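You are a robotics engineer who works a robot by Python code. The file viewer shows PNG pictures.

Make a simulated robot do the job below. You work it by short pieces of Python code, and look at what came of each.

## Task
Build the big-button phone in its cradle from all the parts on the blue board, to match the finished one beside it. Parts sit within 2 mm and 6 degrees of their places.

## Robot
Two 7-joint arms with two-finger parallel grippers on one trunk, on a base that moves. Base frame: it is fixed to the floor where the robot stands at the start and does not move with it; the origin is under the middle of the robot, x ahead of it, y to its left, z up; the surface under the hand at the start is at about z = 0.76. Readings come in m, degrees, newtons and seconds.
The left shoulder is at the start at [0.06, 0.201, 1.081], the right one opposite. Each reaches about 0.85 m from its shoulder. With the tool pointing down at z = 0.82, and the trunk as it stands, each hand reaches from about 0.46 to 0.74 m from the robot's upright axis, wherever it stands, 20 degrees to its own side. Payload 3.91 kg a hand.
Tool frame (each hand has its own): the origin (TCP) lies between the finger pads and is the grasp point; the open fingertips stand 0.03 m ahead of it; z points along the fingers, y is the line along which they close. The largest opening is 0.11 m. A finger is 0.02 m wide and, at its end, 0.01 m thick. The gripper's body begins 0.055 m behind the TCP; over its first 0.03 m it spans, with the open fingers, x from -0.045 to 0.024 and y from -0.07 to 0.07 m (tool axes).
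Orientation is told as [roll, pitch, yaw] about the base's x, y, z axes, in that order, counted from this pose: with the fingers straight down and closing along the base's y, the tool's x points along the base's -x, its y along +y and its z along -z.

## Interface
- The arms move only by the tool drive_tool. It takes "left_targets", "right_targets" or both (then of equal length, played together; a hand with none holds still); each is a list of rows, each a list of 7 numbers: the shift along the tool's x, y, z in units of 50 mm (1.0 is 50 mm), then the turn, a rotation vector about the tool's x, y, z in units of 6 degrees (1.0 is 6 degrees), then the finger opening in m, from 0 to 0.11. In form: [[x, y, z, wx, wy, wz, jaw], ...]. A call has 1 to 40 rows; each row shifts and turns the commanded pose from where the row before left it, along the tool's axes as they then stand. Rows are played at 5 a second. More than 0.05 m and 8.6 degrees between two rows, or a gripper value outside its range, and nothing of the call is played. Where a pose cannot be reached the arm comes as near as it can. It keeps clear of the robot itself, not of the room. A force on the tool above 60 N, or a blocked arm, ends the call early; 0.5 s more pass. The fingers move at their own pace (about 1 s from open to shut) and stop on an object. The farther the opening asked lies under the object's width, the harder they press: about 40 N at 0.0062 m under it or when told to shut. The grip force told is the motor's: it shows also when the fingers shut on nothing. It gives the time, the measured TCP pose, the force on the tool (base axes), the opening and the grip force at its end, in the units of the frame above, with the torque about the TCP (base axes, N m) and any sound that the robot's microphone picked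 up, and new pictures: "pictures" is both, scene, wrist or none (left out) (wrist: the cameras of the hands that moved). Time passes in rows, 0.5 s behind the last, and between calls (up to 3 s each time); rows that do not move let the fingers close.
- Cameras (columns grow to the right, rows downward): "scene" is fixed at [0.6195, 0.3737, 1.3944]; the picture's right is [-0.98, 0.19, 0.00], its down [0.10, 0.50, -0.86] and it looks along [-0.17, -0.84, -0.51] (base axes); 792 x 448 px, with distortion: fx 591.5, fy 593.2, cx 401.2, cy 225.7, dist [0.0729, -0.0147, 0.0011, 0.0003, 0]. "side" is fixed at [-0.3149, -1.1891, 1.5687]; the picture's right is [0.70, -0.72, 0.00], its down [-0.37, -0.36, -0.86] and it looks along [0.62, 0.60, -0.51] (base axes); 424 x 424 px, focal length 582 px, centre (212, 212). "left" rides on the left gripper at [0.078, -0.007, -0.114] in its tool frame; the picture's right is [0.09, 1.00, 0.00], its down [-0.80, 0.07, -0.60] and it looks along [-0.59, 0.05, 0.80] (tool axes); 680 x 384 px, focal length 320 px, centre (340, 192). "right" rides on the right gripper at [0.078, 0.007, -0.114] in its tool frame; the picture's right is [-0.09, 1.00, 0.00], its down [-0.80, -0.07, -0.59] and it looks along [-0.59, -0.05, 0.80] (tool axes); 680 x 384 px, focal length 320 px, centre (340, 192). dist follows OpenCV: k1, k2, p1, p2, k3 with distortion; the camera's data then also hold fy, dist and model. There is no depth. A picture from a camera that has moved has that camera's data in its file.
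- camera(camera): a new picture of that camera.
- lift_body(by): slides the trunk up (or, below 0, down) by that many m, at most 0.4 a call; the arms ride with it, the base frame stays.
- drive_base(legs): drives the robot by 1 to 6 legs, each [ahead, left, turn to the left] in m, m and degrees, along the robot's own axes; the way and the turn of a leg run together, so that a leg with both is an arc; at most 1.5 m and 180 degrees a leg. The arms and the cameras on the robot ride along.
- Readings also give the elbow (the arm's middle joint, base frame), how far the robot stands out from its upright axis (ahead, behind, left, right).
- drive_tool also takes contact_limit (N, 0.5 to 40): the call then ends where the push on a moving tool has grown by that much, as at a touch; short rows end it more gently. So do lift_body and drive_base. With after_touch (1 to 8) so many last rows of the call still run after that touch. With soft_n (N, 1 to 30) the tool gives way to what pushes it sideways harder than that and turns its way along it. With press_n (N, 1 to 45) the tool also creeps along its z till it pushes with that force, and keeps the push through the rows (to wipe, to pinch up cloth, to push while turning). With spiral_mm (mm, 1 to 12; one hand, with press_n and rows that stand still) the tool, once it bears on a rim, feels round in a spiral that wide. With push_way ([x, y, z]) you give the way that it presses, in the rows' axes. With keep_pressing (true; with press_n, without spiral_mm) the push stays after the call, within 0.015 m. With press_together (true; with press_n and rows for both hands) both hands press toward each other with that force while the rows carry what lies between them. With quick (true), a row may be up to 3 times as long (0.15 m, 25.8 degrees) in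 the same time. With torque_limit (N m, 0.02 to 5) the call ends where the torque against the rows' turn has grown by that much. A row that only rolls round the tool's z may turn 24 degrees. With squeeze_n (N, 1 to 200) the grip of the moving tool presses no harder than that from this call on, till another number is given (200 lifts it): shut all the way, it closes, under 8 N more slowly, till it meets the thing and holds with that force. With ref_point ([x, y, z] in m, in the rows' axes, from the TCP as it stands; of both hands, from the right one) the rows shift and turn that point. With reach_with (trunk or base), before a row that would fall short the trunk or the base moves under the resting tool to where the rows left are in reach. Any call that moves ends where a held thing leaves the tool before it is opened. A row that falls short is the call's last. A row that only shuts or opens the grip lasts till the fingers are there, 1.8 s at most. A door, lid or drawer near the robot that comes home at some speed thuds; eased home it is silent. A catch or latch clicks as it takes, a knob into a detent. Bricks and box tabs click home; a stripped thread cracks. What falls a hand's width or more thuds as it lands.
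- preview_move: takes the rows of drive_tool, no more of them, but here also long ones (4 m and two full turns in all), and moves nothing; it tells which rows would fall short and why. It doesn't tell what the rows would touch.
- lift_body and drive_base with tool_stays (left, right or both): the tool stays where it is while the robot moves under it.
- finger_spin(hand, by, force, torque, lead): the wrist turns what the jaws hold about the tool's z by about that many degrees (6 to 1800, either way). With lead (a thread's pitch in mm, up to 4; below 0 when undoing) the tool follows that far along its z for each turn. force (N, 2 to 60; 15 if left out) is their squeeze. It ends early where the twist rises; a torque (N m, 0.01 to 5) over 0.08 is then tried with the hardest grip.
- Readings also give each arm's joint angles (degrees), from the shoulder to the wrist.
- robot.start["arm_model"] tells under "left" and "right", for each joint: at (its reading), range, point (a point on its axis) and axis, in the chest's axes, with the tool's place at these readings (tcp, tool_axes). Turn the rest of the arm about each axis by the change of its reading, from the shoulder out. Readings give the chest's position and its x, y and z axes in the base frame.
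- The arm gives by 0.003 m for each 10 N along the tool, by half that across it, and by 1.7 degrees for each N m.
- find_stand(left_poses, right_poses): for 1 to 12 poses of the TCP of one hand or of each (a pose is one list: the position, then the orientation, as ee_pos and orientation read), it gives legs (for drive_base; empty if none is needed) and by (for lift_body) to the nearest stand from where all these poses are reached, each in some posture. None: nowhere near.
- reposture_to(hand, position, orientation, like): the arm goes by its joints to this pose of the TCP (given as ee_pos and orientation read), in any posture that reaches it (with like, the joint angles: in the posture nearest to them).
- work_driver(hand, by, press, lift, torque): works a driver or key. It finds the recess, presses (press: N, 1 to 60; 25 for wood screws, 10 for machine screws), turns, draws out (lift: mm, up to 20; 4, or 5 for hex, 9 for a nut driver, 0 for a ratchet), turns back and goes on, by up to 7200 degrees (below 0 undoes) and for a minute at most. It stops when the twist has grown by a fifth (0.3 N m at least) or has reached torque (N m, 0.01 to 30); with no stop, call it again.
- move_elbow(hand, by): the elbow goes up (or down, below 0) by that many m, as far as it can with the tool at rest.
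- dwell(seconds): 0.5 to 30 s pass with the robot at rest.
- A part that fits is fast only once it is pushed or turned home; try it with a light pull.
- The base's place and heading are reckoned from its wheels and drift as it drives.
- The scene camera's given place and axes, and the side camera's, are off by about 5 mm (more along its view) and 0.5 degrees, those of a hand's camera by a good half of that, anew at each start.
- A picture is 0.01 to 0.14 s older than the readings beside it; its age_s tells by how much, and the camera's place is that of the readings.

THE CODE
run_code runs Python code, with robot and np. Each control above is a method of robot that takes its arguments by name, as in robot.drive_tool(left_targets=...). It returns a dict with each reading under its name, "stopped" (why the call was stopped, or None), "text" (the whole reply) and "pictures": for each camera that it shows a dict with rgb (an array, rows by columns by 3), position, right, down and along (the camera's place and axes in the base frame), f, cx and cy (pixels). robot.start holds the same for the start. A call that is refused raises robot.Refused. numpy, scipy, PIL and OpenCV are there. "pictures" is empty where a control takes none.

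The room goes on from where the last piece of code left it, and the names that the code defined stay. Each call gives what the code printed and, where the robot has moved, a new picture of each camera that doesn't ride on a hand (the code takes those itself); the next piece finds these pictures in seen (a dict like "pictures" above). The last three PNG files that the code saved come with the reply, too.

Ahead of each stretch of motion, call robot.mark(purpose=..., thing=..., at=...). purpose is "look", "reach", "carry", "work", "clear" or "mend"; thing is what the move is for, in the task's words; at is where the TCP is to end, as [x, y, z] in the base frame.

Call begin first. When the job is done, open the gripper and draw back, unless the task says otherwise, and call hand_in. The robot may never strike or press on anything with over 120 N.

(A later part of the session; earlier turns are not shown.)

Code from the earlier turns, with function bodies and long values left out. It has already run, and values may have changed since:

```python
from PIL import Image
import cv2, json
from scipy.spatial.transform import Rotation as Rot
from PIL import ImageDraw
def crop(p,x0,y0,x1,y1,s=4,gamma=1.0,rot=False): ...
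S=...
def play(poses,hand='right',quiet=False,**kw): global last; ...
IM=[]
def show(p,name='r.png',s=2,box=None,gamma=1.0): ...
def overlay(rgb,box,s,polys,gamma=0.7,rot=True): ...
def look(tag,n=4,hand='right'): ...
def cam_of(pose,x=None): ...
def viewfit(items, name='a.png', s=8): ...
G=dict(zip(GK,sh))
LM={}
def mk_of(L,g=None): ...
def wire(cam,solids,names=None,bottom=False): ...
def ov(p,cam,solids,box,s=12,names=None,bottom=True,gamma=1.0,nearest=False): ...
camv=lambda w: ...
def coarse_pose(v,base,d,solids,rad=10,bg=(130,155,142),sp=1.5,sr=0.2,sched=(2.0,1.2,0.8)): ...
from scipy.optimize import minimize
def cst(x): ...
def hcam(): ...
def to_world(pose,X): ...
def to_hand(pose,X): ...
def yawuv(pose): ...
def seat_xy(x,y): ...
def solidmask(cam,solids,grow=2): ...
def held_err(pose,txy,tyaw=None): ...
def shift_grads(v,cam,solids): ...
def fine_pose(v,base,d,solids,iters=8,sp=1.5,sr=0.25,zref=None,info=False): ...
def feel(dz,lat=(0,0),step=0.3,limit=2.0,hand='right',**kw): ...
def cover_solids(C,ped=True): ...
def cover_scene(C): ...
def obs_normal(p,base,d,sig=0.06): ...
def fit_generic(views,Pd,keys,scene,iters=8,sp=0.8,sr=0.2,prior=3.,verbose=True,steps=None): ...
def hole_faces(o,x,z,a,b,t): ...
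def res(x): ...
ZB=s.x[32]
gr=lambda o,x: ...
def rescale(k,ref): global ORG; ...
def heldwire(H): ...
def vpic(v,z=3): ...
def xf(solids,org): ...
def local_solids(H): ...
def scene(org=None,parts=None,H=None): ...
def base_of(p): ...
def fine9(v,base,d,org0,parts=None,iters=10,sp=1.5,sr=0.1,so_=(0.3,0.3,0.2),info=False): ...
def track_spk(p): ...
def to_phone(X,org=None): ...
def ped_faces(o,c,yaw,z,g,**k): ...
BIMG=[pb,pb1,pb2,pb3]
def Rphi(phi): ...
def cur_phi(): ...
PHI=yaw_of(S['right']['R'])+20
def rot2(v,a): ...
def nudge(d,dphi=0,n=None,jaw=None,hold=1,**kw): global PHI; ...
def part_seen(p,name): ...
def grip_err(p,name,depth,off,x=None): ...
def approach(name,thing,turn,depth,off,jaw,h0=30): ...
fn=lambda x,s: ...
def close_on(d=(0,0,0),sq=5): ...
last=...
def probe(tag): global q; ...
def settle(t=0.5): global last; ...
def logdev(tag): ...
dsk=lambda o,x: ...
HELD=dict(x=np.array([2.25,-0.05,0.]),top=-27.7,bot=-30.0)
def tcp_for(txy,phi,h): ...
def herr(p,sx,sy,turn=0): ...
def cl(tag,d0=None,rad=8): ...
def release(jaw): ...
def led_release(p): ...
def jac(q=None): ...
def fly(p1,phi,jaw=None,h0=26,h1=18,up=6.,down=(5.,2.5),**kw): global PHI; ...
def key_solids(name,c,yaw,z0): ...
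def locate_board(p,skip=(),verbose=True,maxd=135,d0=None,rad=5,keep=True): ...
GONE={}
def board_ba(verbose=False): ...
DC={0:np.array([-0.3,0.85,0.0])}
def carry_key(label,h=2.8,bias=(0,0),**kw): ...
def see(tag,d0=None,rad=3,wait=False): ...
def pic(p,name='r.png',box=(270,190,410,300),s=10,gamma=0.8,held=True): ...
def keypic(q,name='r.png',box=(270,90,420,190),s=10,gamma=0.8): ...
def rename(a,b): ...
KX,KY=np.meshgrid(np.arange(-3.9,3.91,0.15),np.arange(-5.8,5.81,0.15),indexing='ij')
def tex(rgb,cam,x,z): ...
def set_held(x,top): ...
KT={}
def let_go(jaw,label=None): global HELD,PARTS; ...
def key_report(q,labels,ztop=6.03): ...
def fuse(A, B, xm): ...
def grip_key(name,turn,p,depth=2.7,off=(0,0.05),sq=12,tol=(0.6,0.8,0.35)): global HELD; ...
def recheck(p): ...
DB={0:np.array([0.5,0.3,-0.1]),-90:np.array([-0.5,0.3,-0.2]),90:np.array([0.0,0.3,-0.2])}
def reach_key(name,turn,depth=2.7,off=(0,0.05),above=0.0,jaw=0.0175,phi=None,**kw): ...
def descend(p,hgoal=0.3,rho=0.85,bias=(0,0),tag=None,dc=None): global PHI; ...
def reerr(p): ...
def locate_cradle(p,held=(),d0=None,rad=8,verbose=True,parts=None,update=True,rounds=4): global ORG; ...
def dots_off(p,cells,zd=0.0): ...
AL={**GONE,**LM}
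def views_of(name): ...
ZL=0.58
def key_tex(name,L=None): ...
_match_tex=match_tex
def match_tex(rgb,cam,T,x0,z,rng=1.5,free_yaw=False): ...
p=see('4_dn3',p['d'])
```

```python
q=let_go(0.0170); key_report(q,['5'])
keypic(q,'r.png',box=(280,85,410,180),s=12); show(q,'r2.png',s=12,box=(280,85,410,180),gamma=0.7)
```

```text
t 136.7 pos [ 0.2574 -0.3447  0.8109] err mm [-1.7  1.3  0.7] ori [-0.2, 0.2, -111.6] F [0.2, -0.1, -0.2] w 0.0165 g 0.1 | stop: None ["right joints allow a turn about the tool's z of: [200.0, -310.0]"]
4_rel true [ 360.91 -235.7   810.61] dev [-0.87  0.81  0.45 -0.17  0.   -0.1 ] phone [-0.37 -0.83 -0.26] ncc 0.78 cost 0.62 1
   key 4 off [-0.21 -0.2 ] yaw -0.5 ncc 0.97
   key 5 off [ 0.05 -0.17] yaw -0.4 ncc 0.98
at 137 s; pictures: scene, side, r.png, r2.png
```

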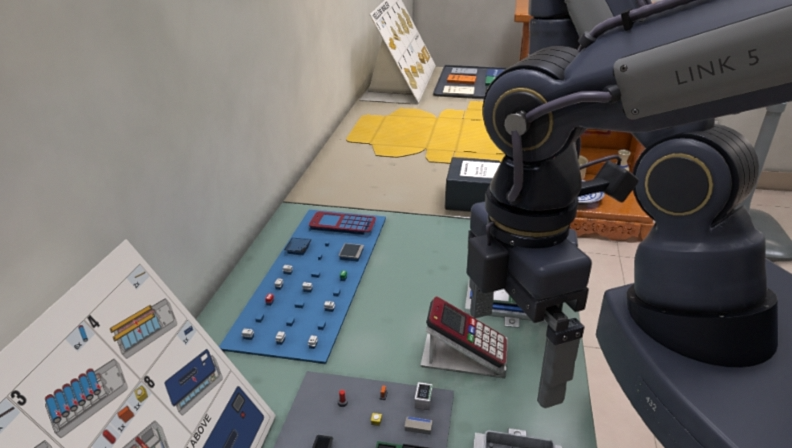

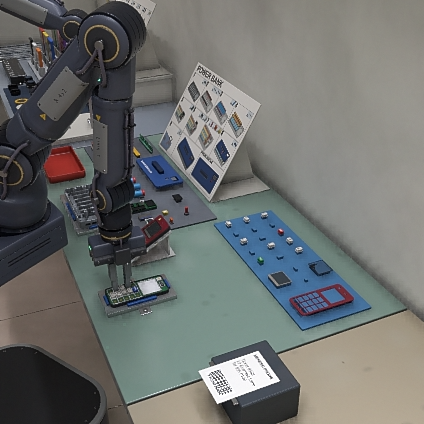

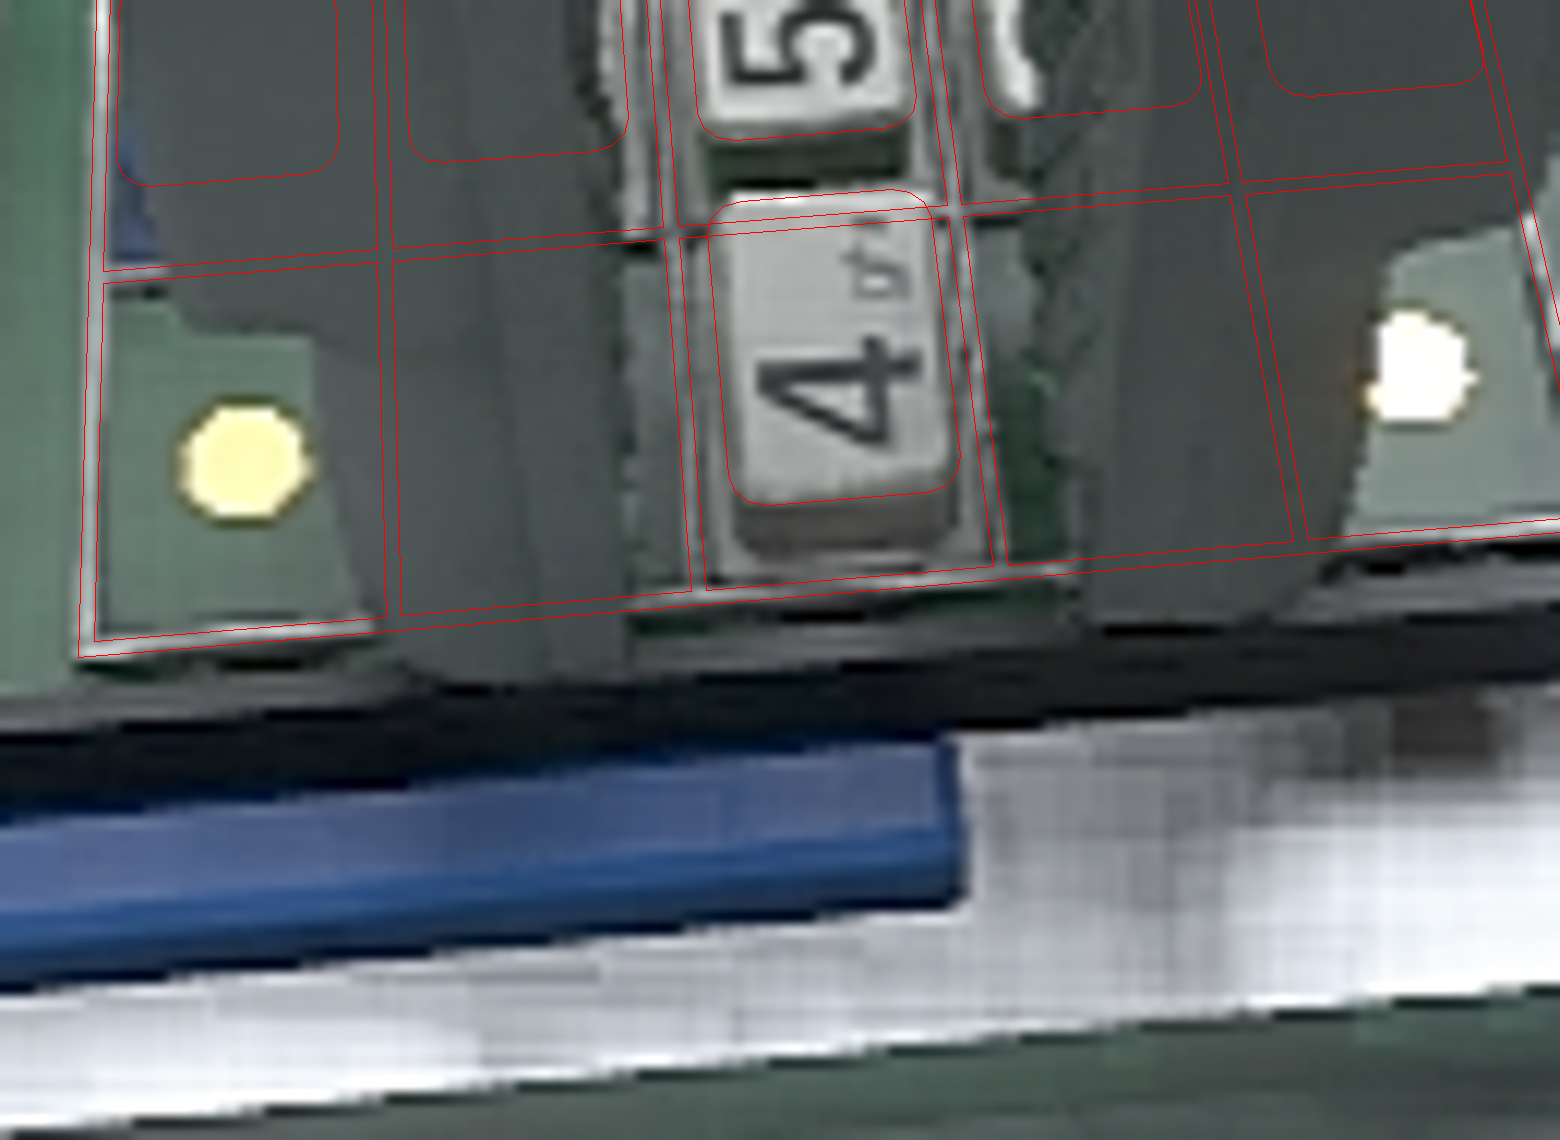

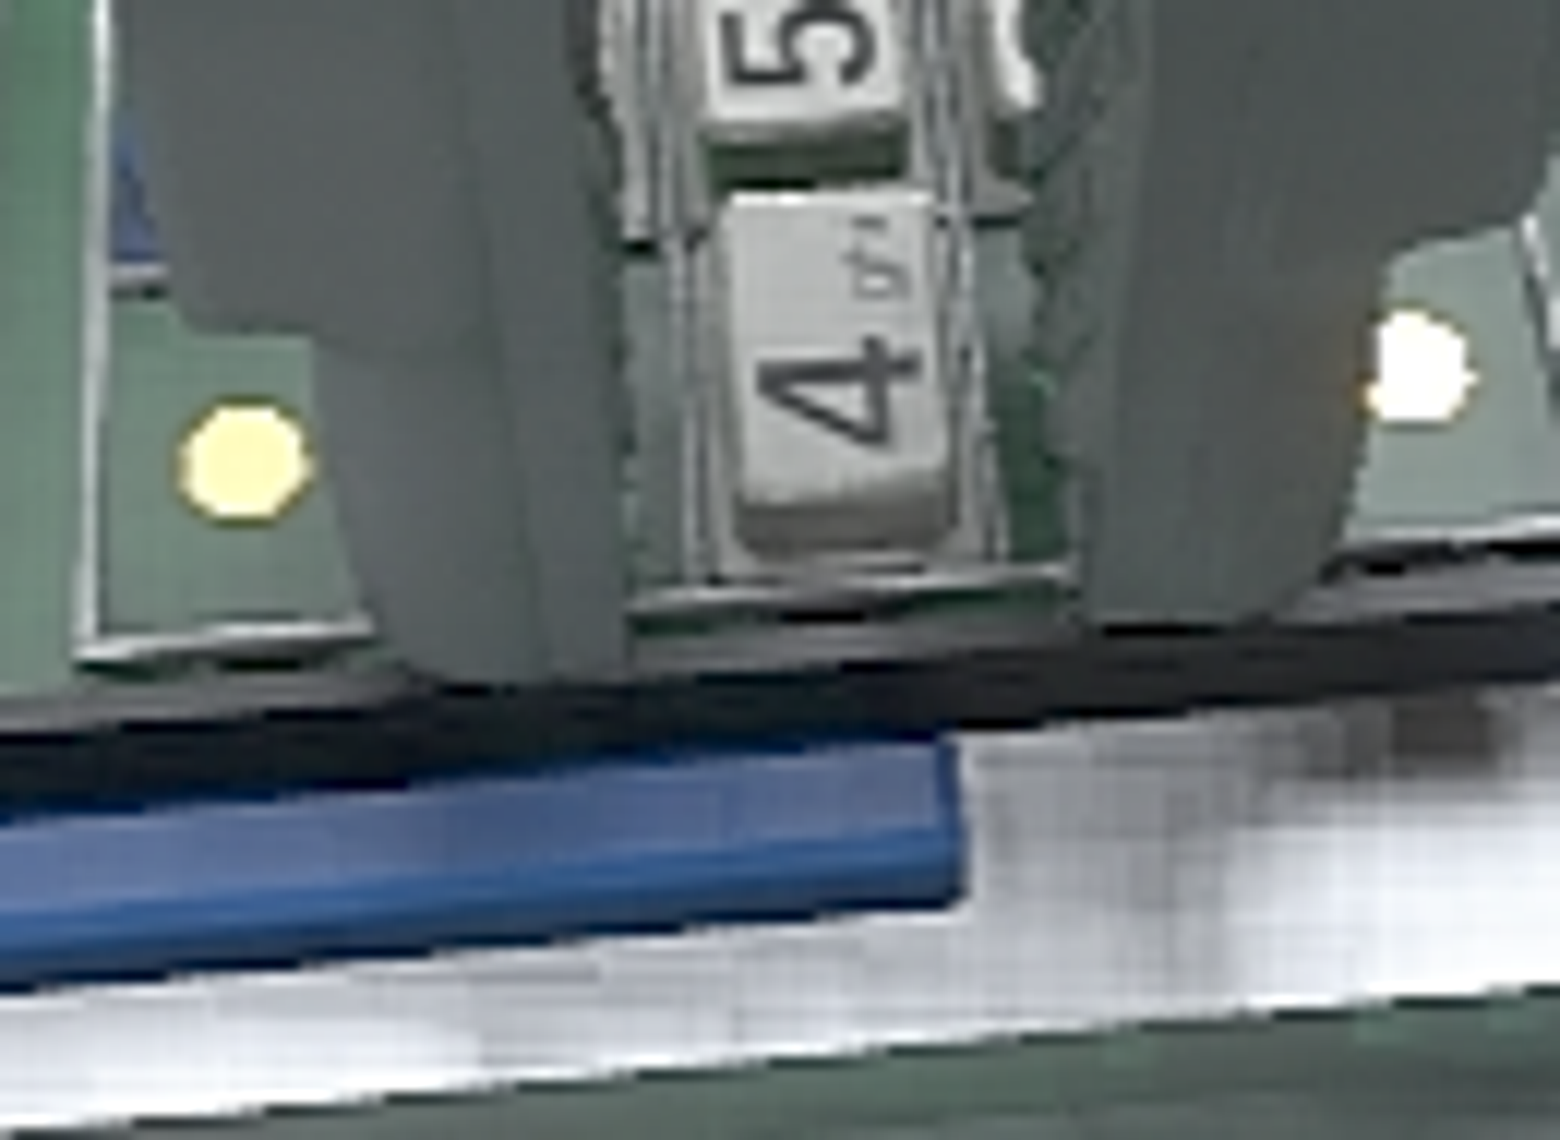

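```python
def grip_key(name,turn,p,depth=2.7,off=(0,0.05),sq=12,tol=(0.6,0.8,0.35),tries=1):
    global HELD
    board_ba(); L=LM[name]
    for k in range(tries):
        e=grip_err(p,name,depth,off,L['x']); eh=rot2(e[:2],-PHI)
        if abs(eh[0])<tol[0] and abs(eh[1])<tol[1] and abs(e[2])<tol[2]: break
        db=DB[int(round(PHI/90))*90]; nudge(e+0.2*(p['d'][:3]-db),n=2,hold=0,quiet=True)
        d0=p['d']; p=look(name+'_at2'); locate_board(p,d0=d0,rad=3); print('   to go',grip_err(p,name,depth,off,L['x']).round(2))
    T,_=key_tex(name); X=np.r_[L['x'][:2],L['z']]; A=to_hand(p['pose'],X)
    if 30+A[2]<depth-0.9: print('too shallow',A); return None
    r=close_on((0,0,0),sq=sq)
    q=look(name+'_held'); locate_board(q,skip=(name,),d0=p['d'],rad=2)
    B=to_hand(q['pose'],X); ky=-turn
    x,c=match_tex(q['rgb'],hcam(),T,[B[0],0.05,ky],B[2])
    xx,z,t,res=fuse(A,B,x[0])
    print('in hand: before',A.round(2),'after',B.round(2),'label',x.round(2),'ncc %.2f'%c,'-> x %.2f depth %.2f t %.2f res %.2f'%(xx,30+z,t,res),'yaw before',round((L['x'][2]-yawuv(q['pose'])-ky+180)%360-180,2))
    HELD=dict(name=name,turn=turn,img=q,T=T); set_held([xx,0.5*x[1]+0.02,ky],z)
    GONE[name]=LM.pop(name); LM['p'+name]=dict(kind='ped',x=np.r_[L['x'][:2],np.round((L['x'][2]+1.3)/90)*90-1.3],z=L['z']-G['h'],n=0)
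    return q
DB[-90]=np.array([-0.4,-0.2,0.1])
p,e=reach_key('6',-90,depth=2.4,off=(-2.0,0.05),jaw=0.0170)
q=grip_key('6',-90,p,depth=2.4,off=(-2.0,0.05),tol=(0.8,0.8,0.5))
overlay(q['rgb'],(300,100,390,165),10,heldwire(HELD),0.7).save('r2.png')
assert 0.0080<last['right_width']<0.0100 and 1.5<30+HELD['top']<3.2 and HELD['x'][0]<-0.8
DC[-90]=np.array([-0.7,1.0,0.4])
p=carry_key('6',h=3.0); recheck(p); key_report(p,['4','5'])
pic(p,'r.png',box=(280,90,410,175),s=10,gamma=0.6)
```

```text
t 140.1 pos [ 0.6143 -0.3268  0.8076] err mm [-2.9  1.4  1.8] ori [-0.2, 0.2, -111.6] F [0.4, 0.5, -0.2] w 0.0165 g 0.0 | stop: None ["right joints allow a turn about the tool's z of: [110.0, -300.0]"]
6_at true [690.83 -98.01 806.87] dev [-1.42 -0.69  1.11 -0.17 -0.13  0.27] n 6 rms 0.38  
to go [ 1.13  0.42 -1.01] seen dyaw -1.28
6_at2 true [692.7  -97.26 806.29] dev [-0.52 -0.28  1.35 -0.16 -0.07  0.26] n 6 rms 0.22  
   to go [-0.65 -0.34 -0.44]
t 142.2 pos [ 0.6181 -0.3278  0.8071] err mm [-0.1  0.4  2.2] ori [-0.1, 0.0, -111.5] F [0.4, 0.1, -0.4] w 0.0088 g 13.1 | stop: None ["right joints allow a turn about the tool's z of: [110.0, -300.0]"]
6_held true [692.83 -97.11 806.24] dev [-0.39 -0.13  1.31 -0.11 -0.01  0.2 ] n 4 rms 0.23  
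in hand: before [ -1.64  -0.59 -28.04] after [ -1.59  -0.79 -27.98] label [-0.46 -0.11 90.  ] ncc 0.95 -> x -0.97 depth 2.28 t 0.52 res 1.17 yaw before 0.11
t 145.7 pos [ 0.2428 -0.3782  0.8147] err mm [-1.9  3.5  1. ] ori [-0.1, 0.0, -111.5] F [-0.1, -0.5, 0.1] w 0.0088 g 12.9 | stop: None ["right joints allow a turn about the tool's z of: [210.0, -300.0]"]
6_pre true [ 358.61 -273.63  815.11] dev [-1.92  1.35  1.37 -0.14 -0.1  -0.02] phone [-0.36 -0.48 -0.29] ncc 0.77 cost 0.56 1
   to go (u,v), height, dyaw [1.34 0.1  3.97 0.09]
   label in hand [-0.69 -0.04 91.04] ncc 0.96 model [-0.97 -0.03 90.  ]
   key 4 off [-0.21 -0.18] yaw -0.5 ncc 0.98
   key 5 off [ 0.1  -0.14] yaw 0.2 ncc 0.99
at 146 s; pictures: scene, side, r2.png, r.png
```

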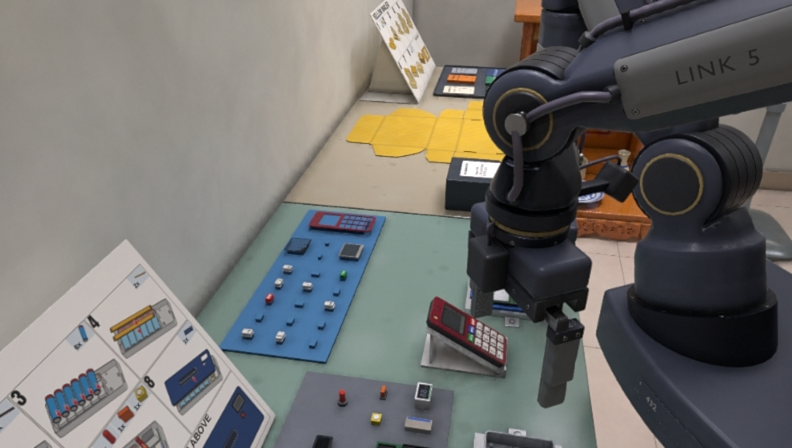

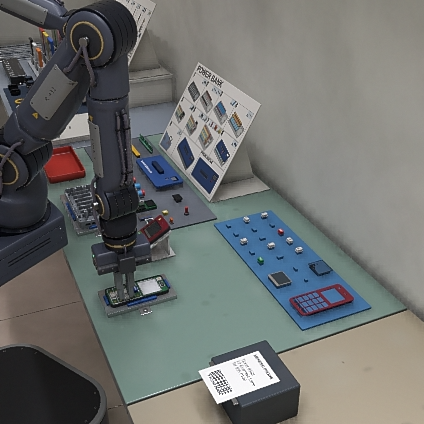

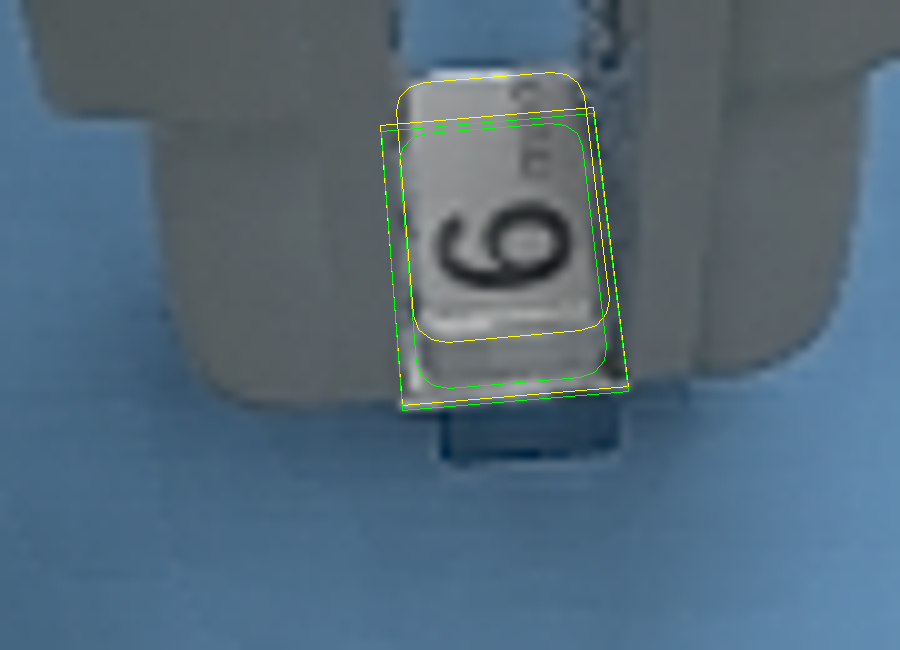

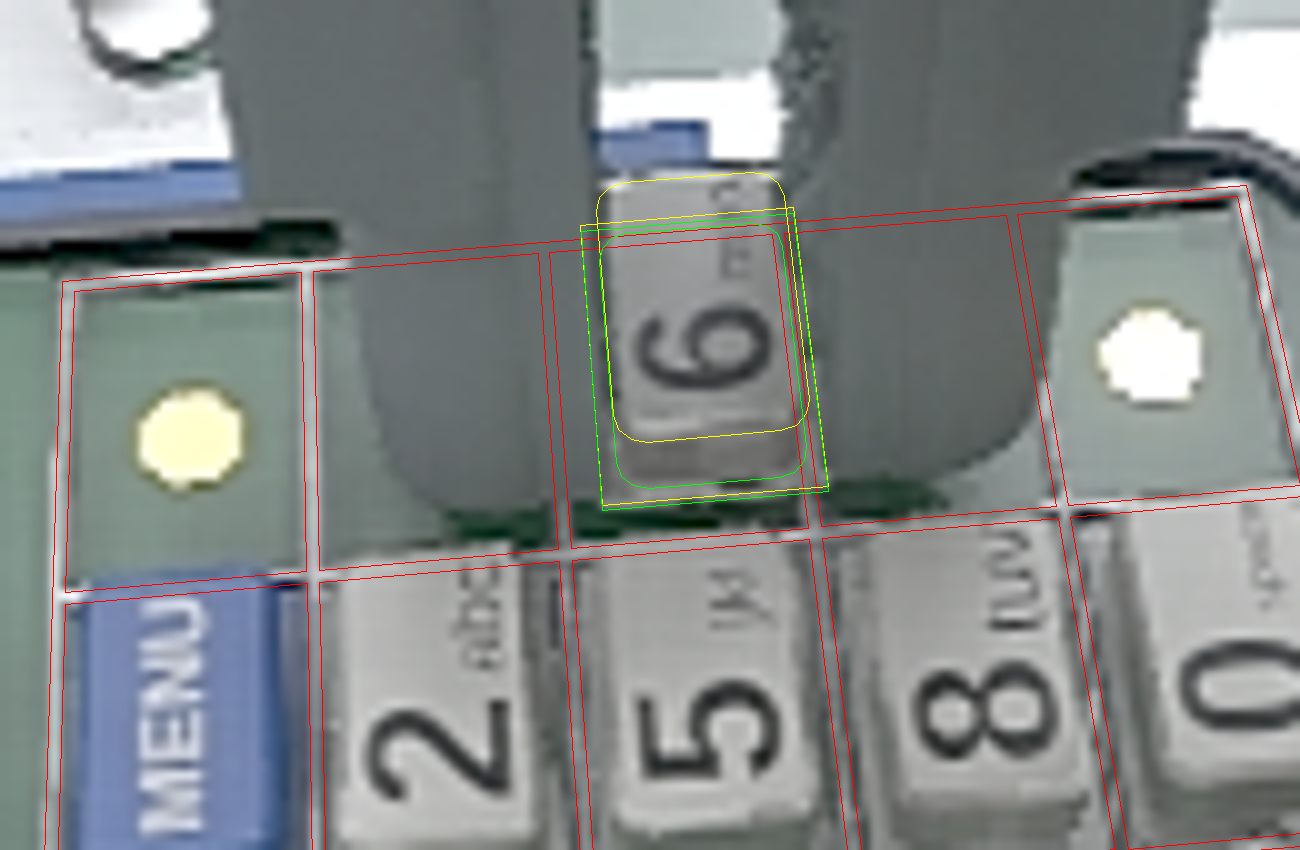

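```python
def byt(tag): return [i for i in IM if i['tag']==tag][-1]
ims=[crop(byt(t),322,108,362,165,s=14,gamma=0.8,rot=True) for t in ('6_at2','6_held','6_pre')]
W=Image.new('RGB',(sum(i.width for i in ims),ims[0].height)); x=0
for i in ims: W.paste(i,(x,0)); x+=i.width
d=ImageDraw.Draw(W)
for y in range(0,W.height,70): d.line([(0,y),(W.width,y)],fill=(255,0,0),width=1) if False else [d.line([(xx,y),(xx+12,y)],fill=(255,0,0)) for xx in range(0,W.width,140)]
W.save('r.png')
def tex6(rgb,cam,x,z,tilt):
    P=np.c_[KX.ravel(),KY.ravel(),np.zeros(KX.size)]; R=Rot.from_euler('z',x[2],degrees=True).as_matrix(); R=Rot.from_rotvec(np.radians([tilt[0],tilt[1],0])).as_matrix()@R
    uv=cam.proj(P@R.T+[x[0],x[1],z]).reshape(*KX.shape,2).astype(np.float32)
    g=np.log(cv2.remap(rgb.astype(np.float32).mean(-1),uv[...,0]-0.5,uv[...,1]-0.5,cv2.INTER_CUBIC).clip(3,255)+10)
    g=cv2.GaussianBlur(g,(0,0),1.5)-cv2.GaussianBlur(g,(0,0),12); g-=g.mean(); return g/np.sqrt((g*g).sum())
def match6(rgb,cam,T,x0,z):
    x,c=match_tex(rgb,cam,T,x0,z)
    f=lambda v:-(tex6(rgb,cam,[v[0],v[1],x0[2]],z+ZL,v[2:]*15)*T).sum()
    s0=np.r_[x[:2],0,0]; o=minimize(f,s0,method='Nelder-Mead',options=dict(xatol=0.003,fatol=1e-6,initial_simplex=np.vstack([s0,s0+0.15*np.eye(4)])))
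    return np.r_[o.x[:2],o.x[2:]*15].round(2),round(-o.fun,3),round(c,3)
for t in ('6_at2','6_held','6_pre'): print(t,match6(byt(t)['rgb'],hcam(),HELD['T'],[-1,-0.2,90],-28.0))
for t,k,x in (('4_at','4',[0.3,-0.5,90]),('4_held','4',[2.8,0,90]),('4_pre','4',[2.8,0,90]),('8_at','8',[3.2,1.4,0]),('8_held','8',[3.5,0,0]),('8_pre','8',[3.5,0,0]),('5_held','5',[3.3,0,0]),('2_held','2',[3.5,0,0])): print(t,match6(byt(t)['rgb'],hcam(),KT[k],x,-27.3))
```

```text
6_at2 (array([-1.59, -0.63, -0.68, -0.66]), np.float64(0.963), np.float64(0.962))
6_held (array([-0.41, -0.12, -2.04, -1.42]), np.float64(0.952), np.float64(0.948))
6_pre (array([-0.51, -0.1 , -2.06, -1.22]), np.float64(0.958), np.float64(0.955))
4_at (array([-0.5 , -0.49,  0.57,  0.78]), np.float64(0.974), np.float64(0.973))
4_held (array([ 3.09, -0.01, -0.87, -0.16]), np.float64(0.946), np.float64(0.946))
4_pre (array([ 3.01, -0.01, -0.95, -0.07]), np.float64(0.963), np.float64(0.963))
8_at (array([ 2.69,  1.36, -0.4 ,  0.69]), np.float64(0.981), np.float64(0.98))
8_held (array([ 3.59,  0.01, -0.55, -1.41]), np.float64(0.958), np.float64(0.956))
8_pre (array([ 3.56,  0.02, -0.45, -0.99]), np.float64(0.97), np.float64(0.968))
5_held (array([ 3.14, -0.08,  1.2 , -0.51]), np.float64(0.959), np.float64(0.958))
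2_held (array([ 3.6 ,  0.2 ,  0.84, -0.65]), np.float64(0.948), np.float64(0.947))
at 146 s; pictures: r.png
```

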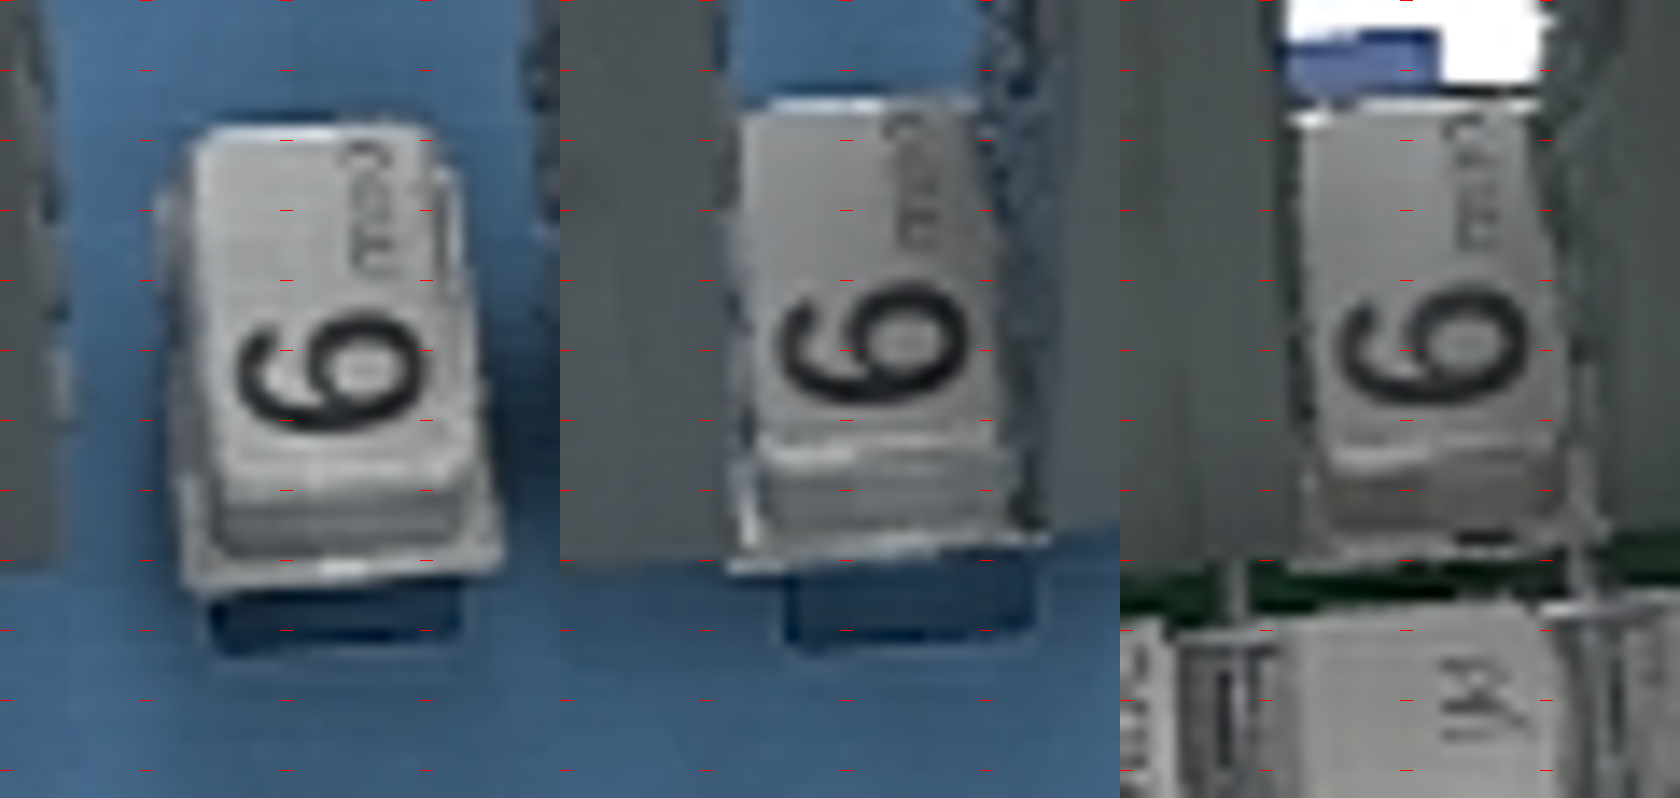

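```python
def fuse(A,B,xm):
    k=(78+B[0])/(114-B[2]); c=0.5*(A+B); res=xm+k*B[2]-(c[0]+k*c[2])
    return c[0]+0.73*res,c[2]+0.42*res,0.5,res
set_held([-0.78,-0.05,90],-27.5); recheck(p); reerr(p)
DC[-90]=np.array([-1.0,1.1,0.6])
p=descend(p,hgoal=0.3,rho=0.7); recheck(p)
pic(p,'r.png',box=(280,90,410,175),s=10,gamma=0.6)
```

```text
label in hand [-0.81 -0.04 90.85] ncc 0.96 model [-0.78 -0.05 90.  ]
   now to go [1.36 0.29 4.19 0.09]
t 146.5 pos [ 0.2448 -0.3798  0.8123] err mm [-1.1  1.9  2.2] ori [-0.1, 0.0, -111.5] F [-0.5, -0.1, 1.2] w 0.0088 g 12.8 | stop: None ["right joints allow a turn about the tool's z of: [210.0, -300.0]"]
6_dn true [ 360.04 -273.72  811.33] dev [-1.57  0.9   1.25 -0.18 -0.11 -0.04] phone [-0.34 -0.49 -0.29] ncc 0.82 cost 0.54 0
   to go (u,v), height, dyaw [-0.06  0.35  0.41  0.12]
   label in hand [-0.81 -0.04 90.9 ] ncc 0.96 model [-0.78 -0.05 90.  ]
at 147 s; pictures: scene, side, r.png
```

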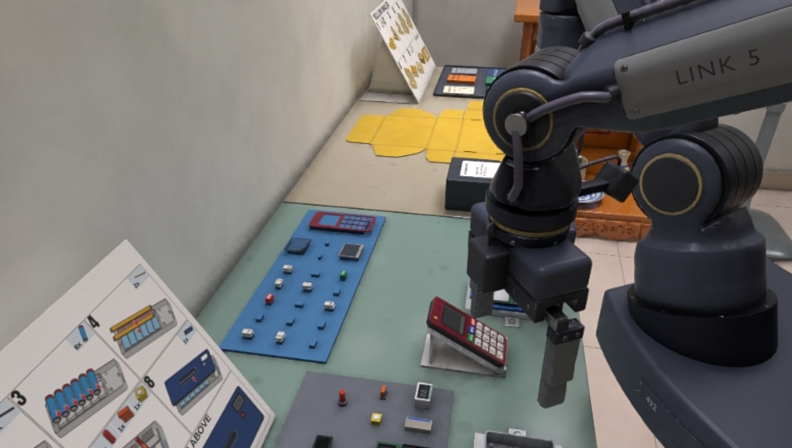

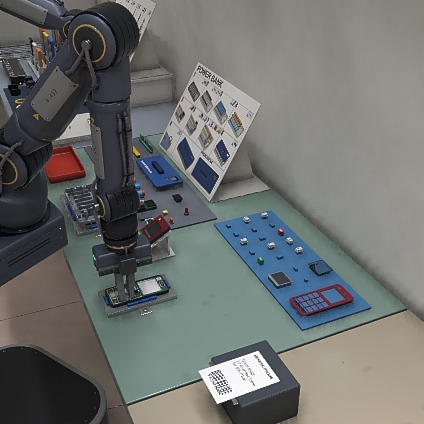

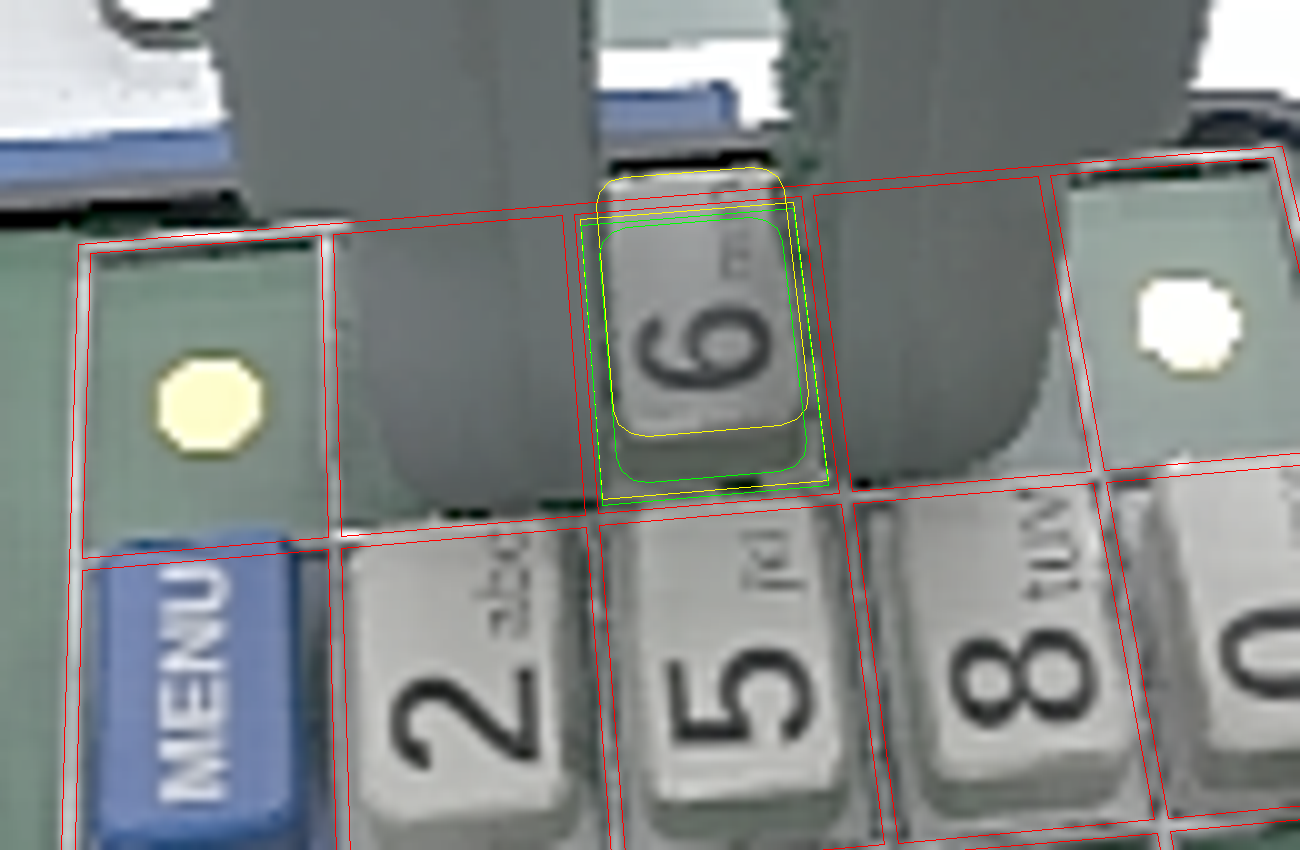

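```python
q=let_go(0.0170); key_report(q,['4','MENU','2','5','8','0'])
keypic(q,'r.png',box=(270,40,420,180),s=8)
DB[-90]=np.array([-0.6,-0.3,0.5])
def grip_key(name,turn,p,depth=2.7,off=(0,0.05),sq=12,tol=(0.6,0.8,0.35),tries=1,press=1.1):
    global HELD
    board_ba(); L=LM[name]
    for k in range(tries):
        e=grip_err(p,name,depth,off,L['x']); eh=rot2(e[:2],-PHI)
        if abs(eh[0])<tol[0] and abs(eh[1])<tol[1] and abs(e[2])<tol[2]: break
        db=DB[int(round(PHI/90))*90]; nudge(e+0.3*(p['d'][:3]-db),n=2,hold=0,quiet=True)
        d0=p['d']; p=look(name+'_at2'); locate_board(p,d0=d0,rad=3); print('   to go',grip_err(p,name,depth,off,L['x']).round(2))
    T,_=key_tex(name); X=np.r_[L['x'][:2],L['z']]; A=to_hand(p['pose'],X)
    if 30+A[2]<depth-0.9: print('too shallow',A); return None
    s=S['right']; f0=last['right_contact_force'][2]
    play([(s['p'],s['R'],0.0)]*2+([(s['p']-[0,0,press/1000],s['R'],0.0)] if press else []),squeeze_n=sq)
    q=look(name+'_held'); locate_board(q,skip=(name,),d0=p['d'],rad=2)
    B=to_hand(q['pose'],X); ky=-turn; fz=last['right_contact_force'][2]
    x,c=match_tex(q['rgb'],hcam(),T,[B[0],0.05,ky],B[2])
    xx,z=(x[0],B[2]) if fz>1.2 else fuse(A,B,x[0])[:2]
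    print('in hand: before',A.round(2),'after',B.round(2),'fz',fz,'label',x.round(2),'ncc %.2f'%c,'-> x %.2f depth %.2f'%(xx,30+z),'yaw before',round((L['x'][2]-yawuv(q['pose'])-ky+180)%360-180,2))
    HELD=dict(name=name,turn=turn,img=q,T=T); set_held([xx,0.5*x[1]+0.02,ky],z)
    GONE[name]=LM.pop(name); LM['p'+name]=dict(kind='ped',x=np.r_[L['x'][:2],np.round((L['x'][2]+1.3)/90)*90-1.3],z=L['z']-G['h'],n=0)
    return q
p,e=reach_key('END',-90,depth=2.3,off=(-2.4,0.05),jaw=0.0170)
show(p,'r2.png',s=2,box=(0,0,680,300))
```

```text
t 147.3 pos [ 0.2449 -0.3796  0.8119] err mm [-1.   2.1  1.8] ori [-0.2, 0.0, -111.5] F [-0.4, 0.2, 0.8] w 0.0169 g 0.1 | stop: None ["right joints allow a turn about the tool's z of: [210.0, -300.0]"]
6_rel true [ 360.07 -273.44  810.94] dev [-1.55  1.17  0.87 -0.19 -0.09 -0.04] phone [-0.35 -0.5  -0.28] ncc 0.83 cost 0.57 0
   key 6 off [ 0.01 -0.19] yaw 0.1 ncc 0.96
   key 4 off [-0.25 -0.16] yaw -0.4 ncc 0.98
   key MENU off [-0.09 -0.24] yaw 0.2 ncc 0.88
   key 2 off [0.26 0.  ] yaw -0.3 ncc 0.97
   key 5 off [ 0.07 -0.15] yaw -0.2 ncc 0.99
   key 8 off [-0.33  0.16] yaw 0.4 ncc 0.97
   key 0 off [-0.13 -0.04] yaw 0.1 ncc 0.99
t 151.5 pos [ 0.681  -0.4466  0.8072] err mm [-0.8  1.5  1.7] ori [-0.2, 0.0, -111.5] F [0.0, 0.4, 0.2] w 0.0169 g 0.0 | stop: None ["right joints allow a turn about the tool's z of: [110.0, -270.0]"]
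END_at true [ 793.23 -188.15  807.06] dev [-0.67 -0.27  1.6   0.01 -0.02  0.12] n 6 rms 0.57 dropped ['p5', 'p8']
to go [ 0.14 -0.13 -1.11] seen dyaw -0.15
at 151 s; pictures: scene, side, r.png, r2.png
```

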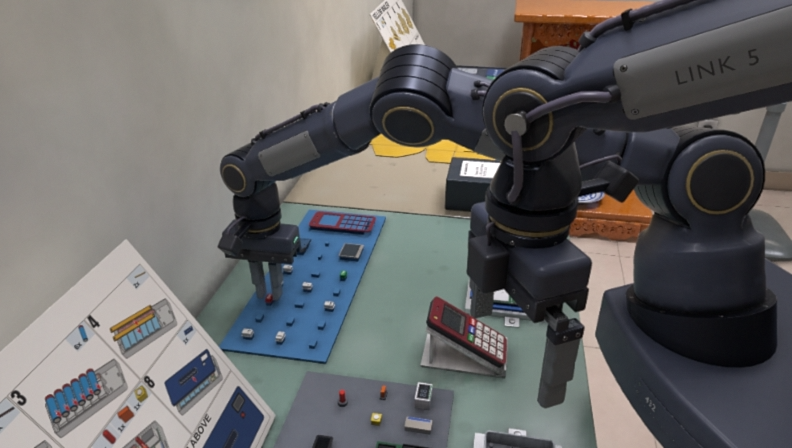

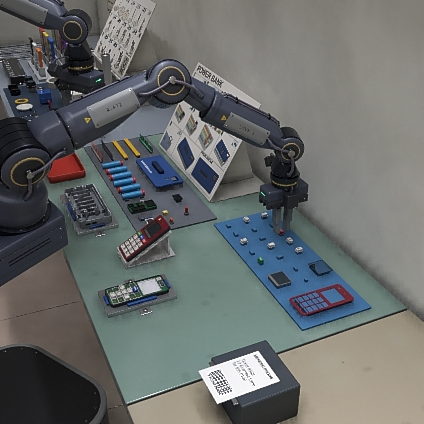

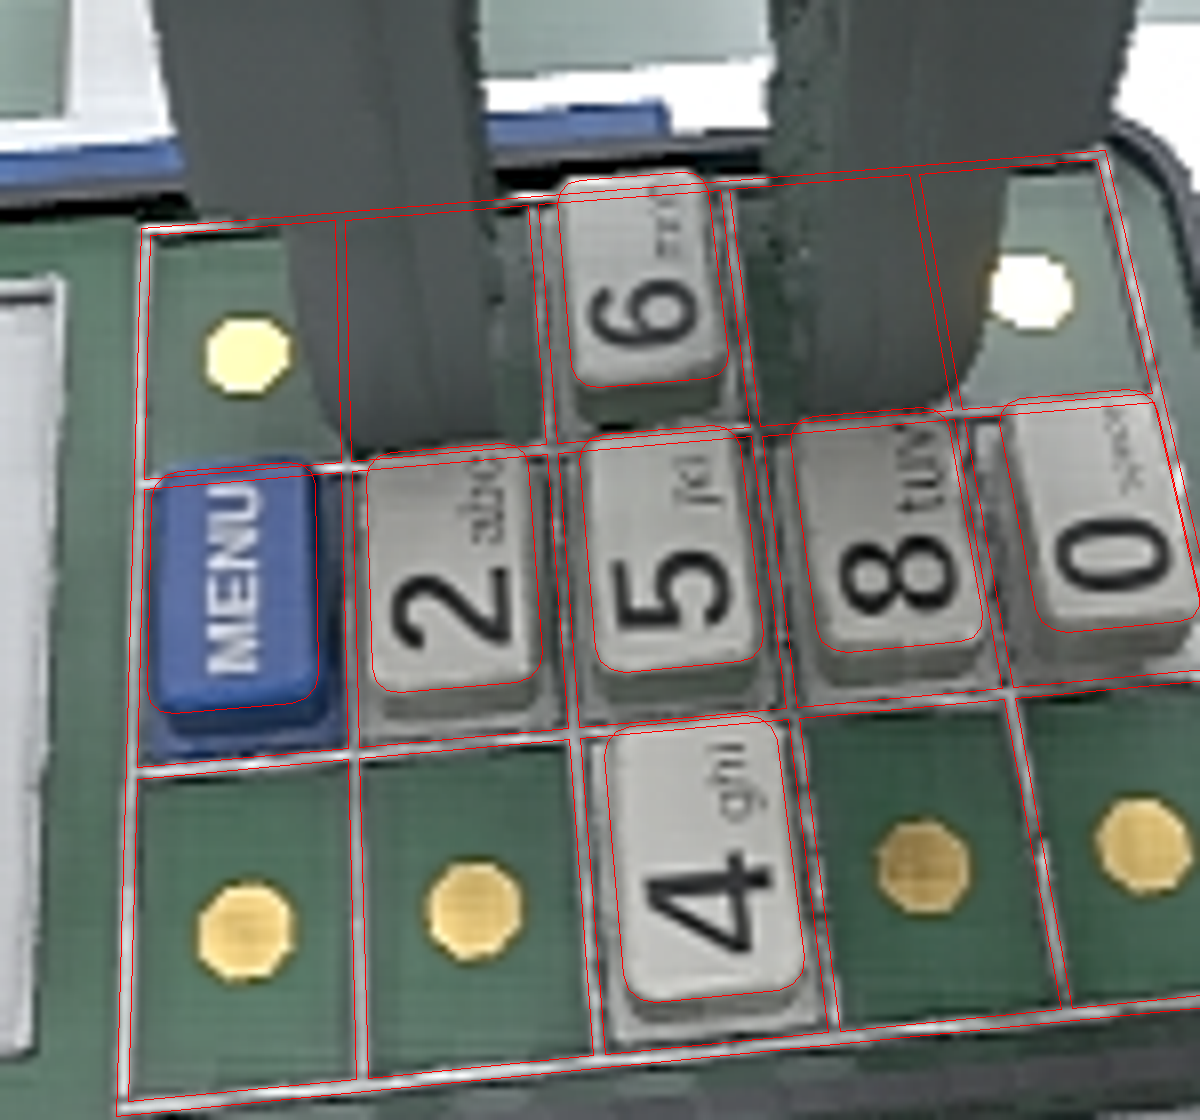

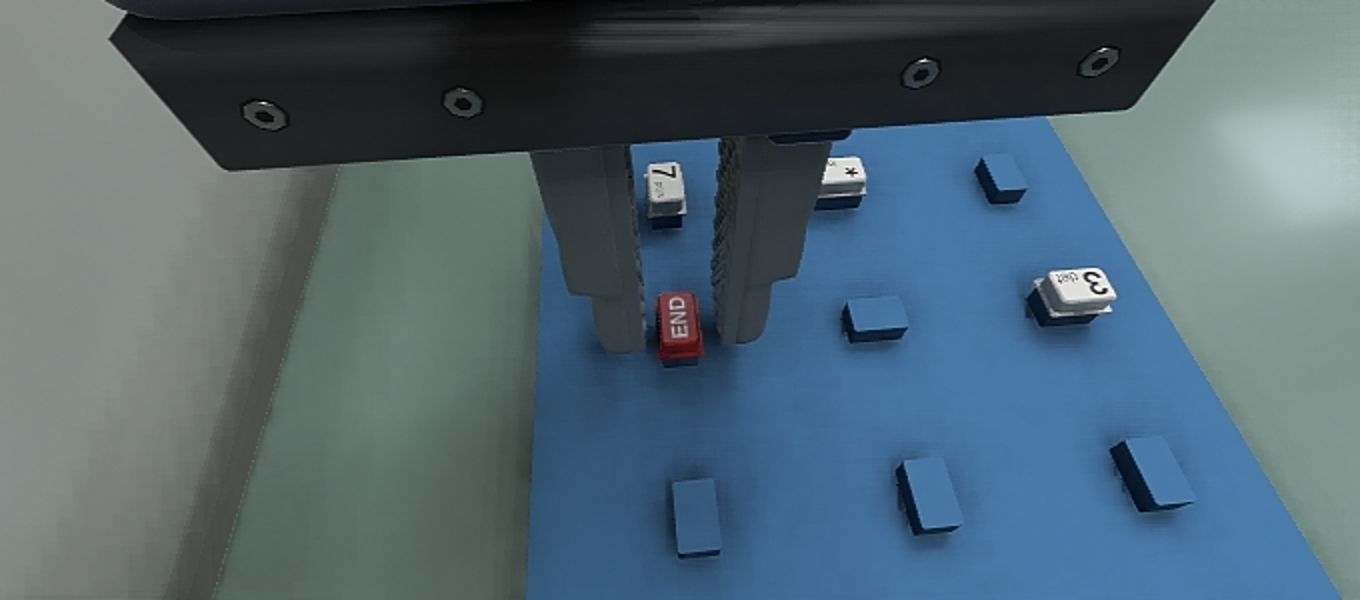

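```python
print(ZB)
for k in LM:
    if LM[k]['kind']=='ped':
        print(k,LM[k]['x'].round(2),(LM[k]['x'][:2]-GONE[k[1:]]['x'][:2]).round(2),[(im['tag'],(cam_of(im['pose']).back(im['obs'][k],LM[k]['z'])[:2]-GONE[k[1:]]['x'][:2]).round(2).tolist()) for im in BIMG if k in im['obs']])
cam=cam_of(p['pose'])
viewfit([(it[0] if isinstance(it,tuple) else it,cam,mk_of(LM[k])[0](cam.o,np.r_[cam.back(p['obs'][k],LM[k]['z'])[:2],LM[k]['x'][2]] if k in p['obs'] else LM[k]['x'])) for k,it in p['items'].items() if LM[k]['kind']=='ped'],'r.png',s=7)
```

```text
764.5631421902431
pMENU [ 794.36 -141.71   -1.3 ] [-0.38  0.18] [('5_at', [-0.39, 0.17]), ('5_held', [-0.33, 0.12]), ('6_at', [-0.55, 0.42]), ('6_at2', [-0.49, 0.41]), ('6_held', [-0.57, 0.4]), ('END_at', [0.06, 0.22])]
p2 [ 691.3  -139.01   -1.3 ] [0.33 0.24] [('5_at', [0.4, 0.25]), ('5_held', [0.33, 0.18]), ('6_at', [0.19, 0.31]), ('6_at2', [0.16, 0.35]), ('END_at', [0.39, 0.2])]
p5 [ 741.09 -184.11  -91.3 ] [-0.45  0.34] [('8_at', [-0.48, 0.32]), ('8_held', [-0.43, 0.36])]
p8 [ 742.59 -140.23   -1.3 ] [-0.07  0.42] [('6_at', [-0.06, 0.43]), ('6_at2', [-0.07, 0.49]), ('6_held', [-0.21, 0.44])]
p0 [ 739.1  -271.52  -91.3 ] [-0.1   0.61] [('4_at', [-0.06, 0.6]), ('4_held', [-0.14, 0.62])]
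p4 [ 689.16 -226.54   -1.3 ] [0.58 0.42] [('END_at', [0.58, 0.42])]
p6 [691.98 -95.52  -1.3 ] [0. 0.] []
at 151 s; pictures: r.png
```

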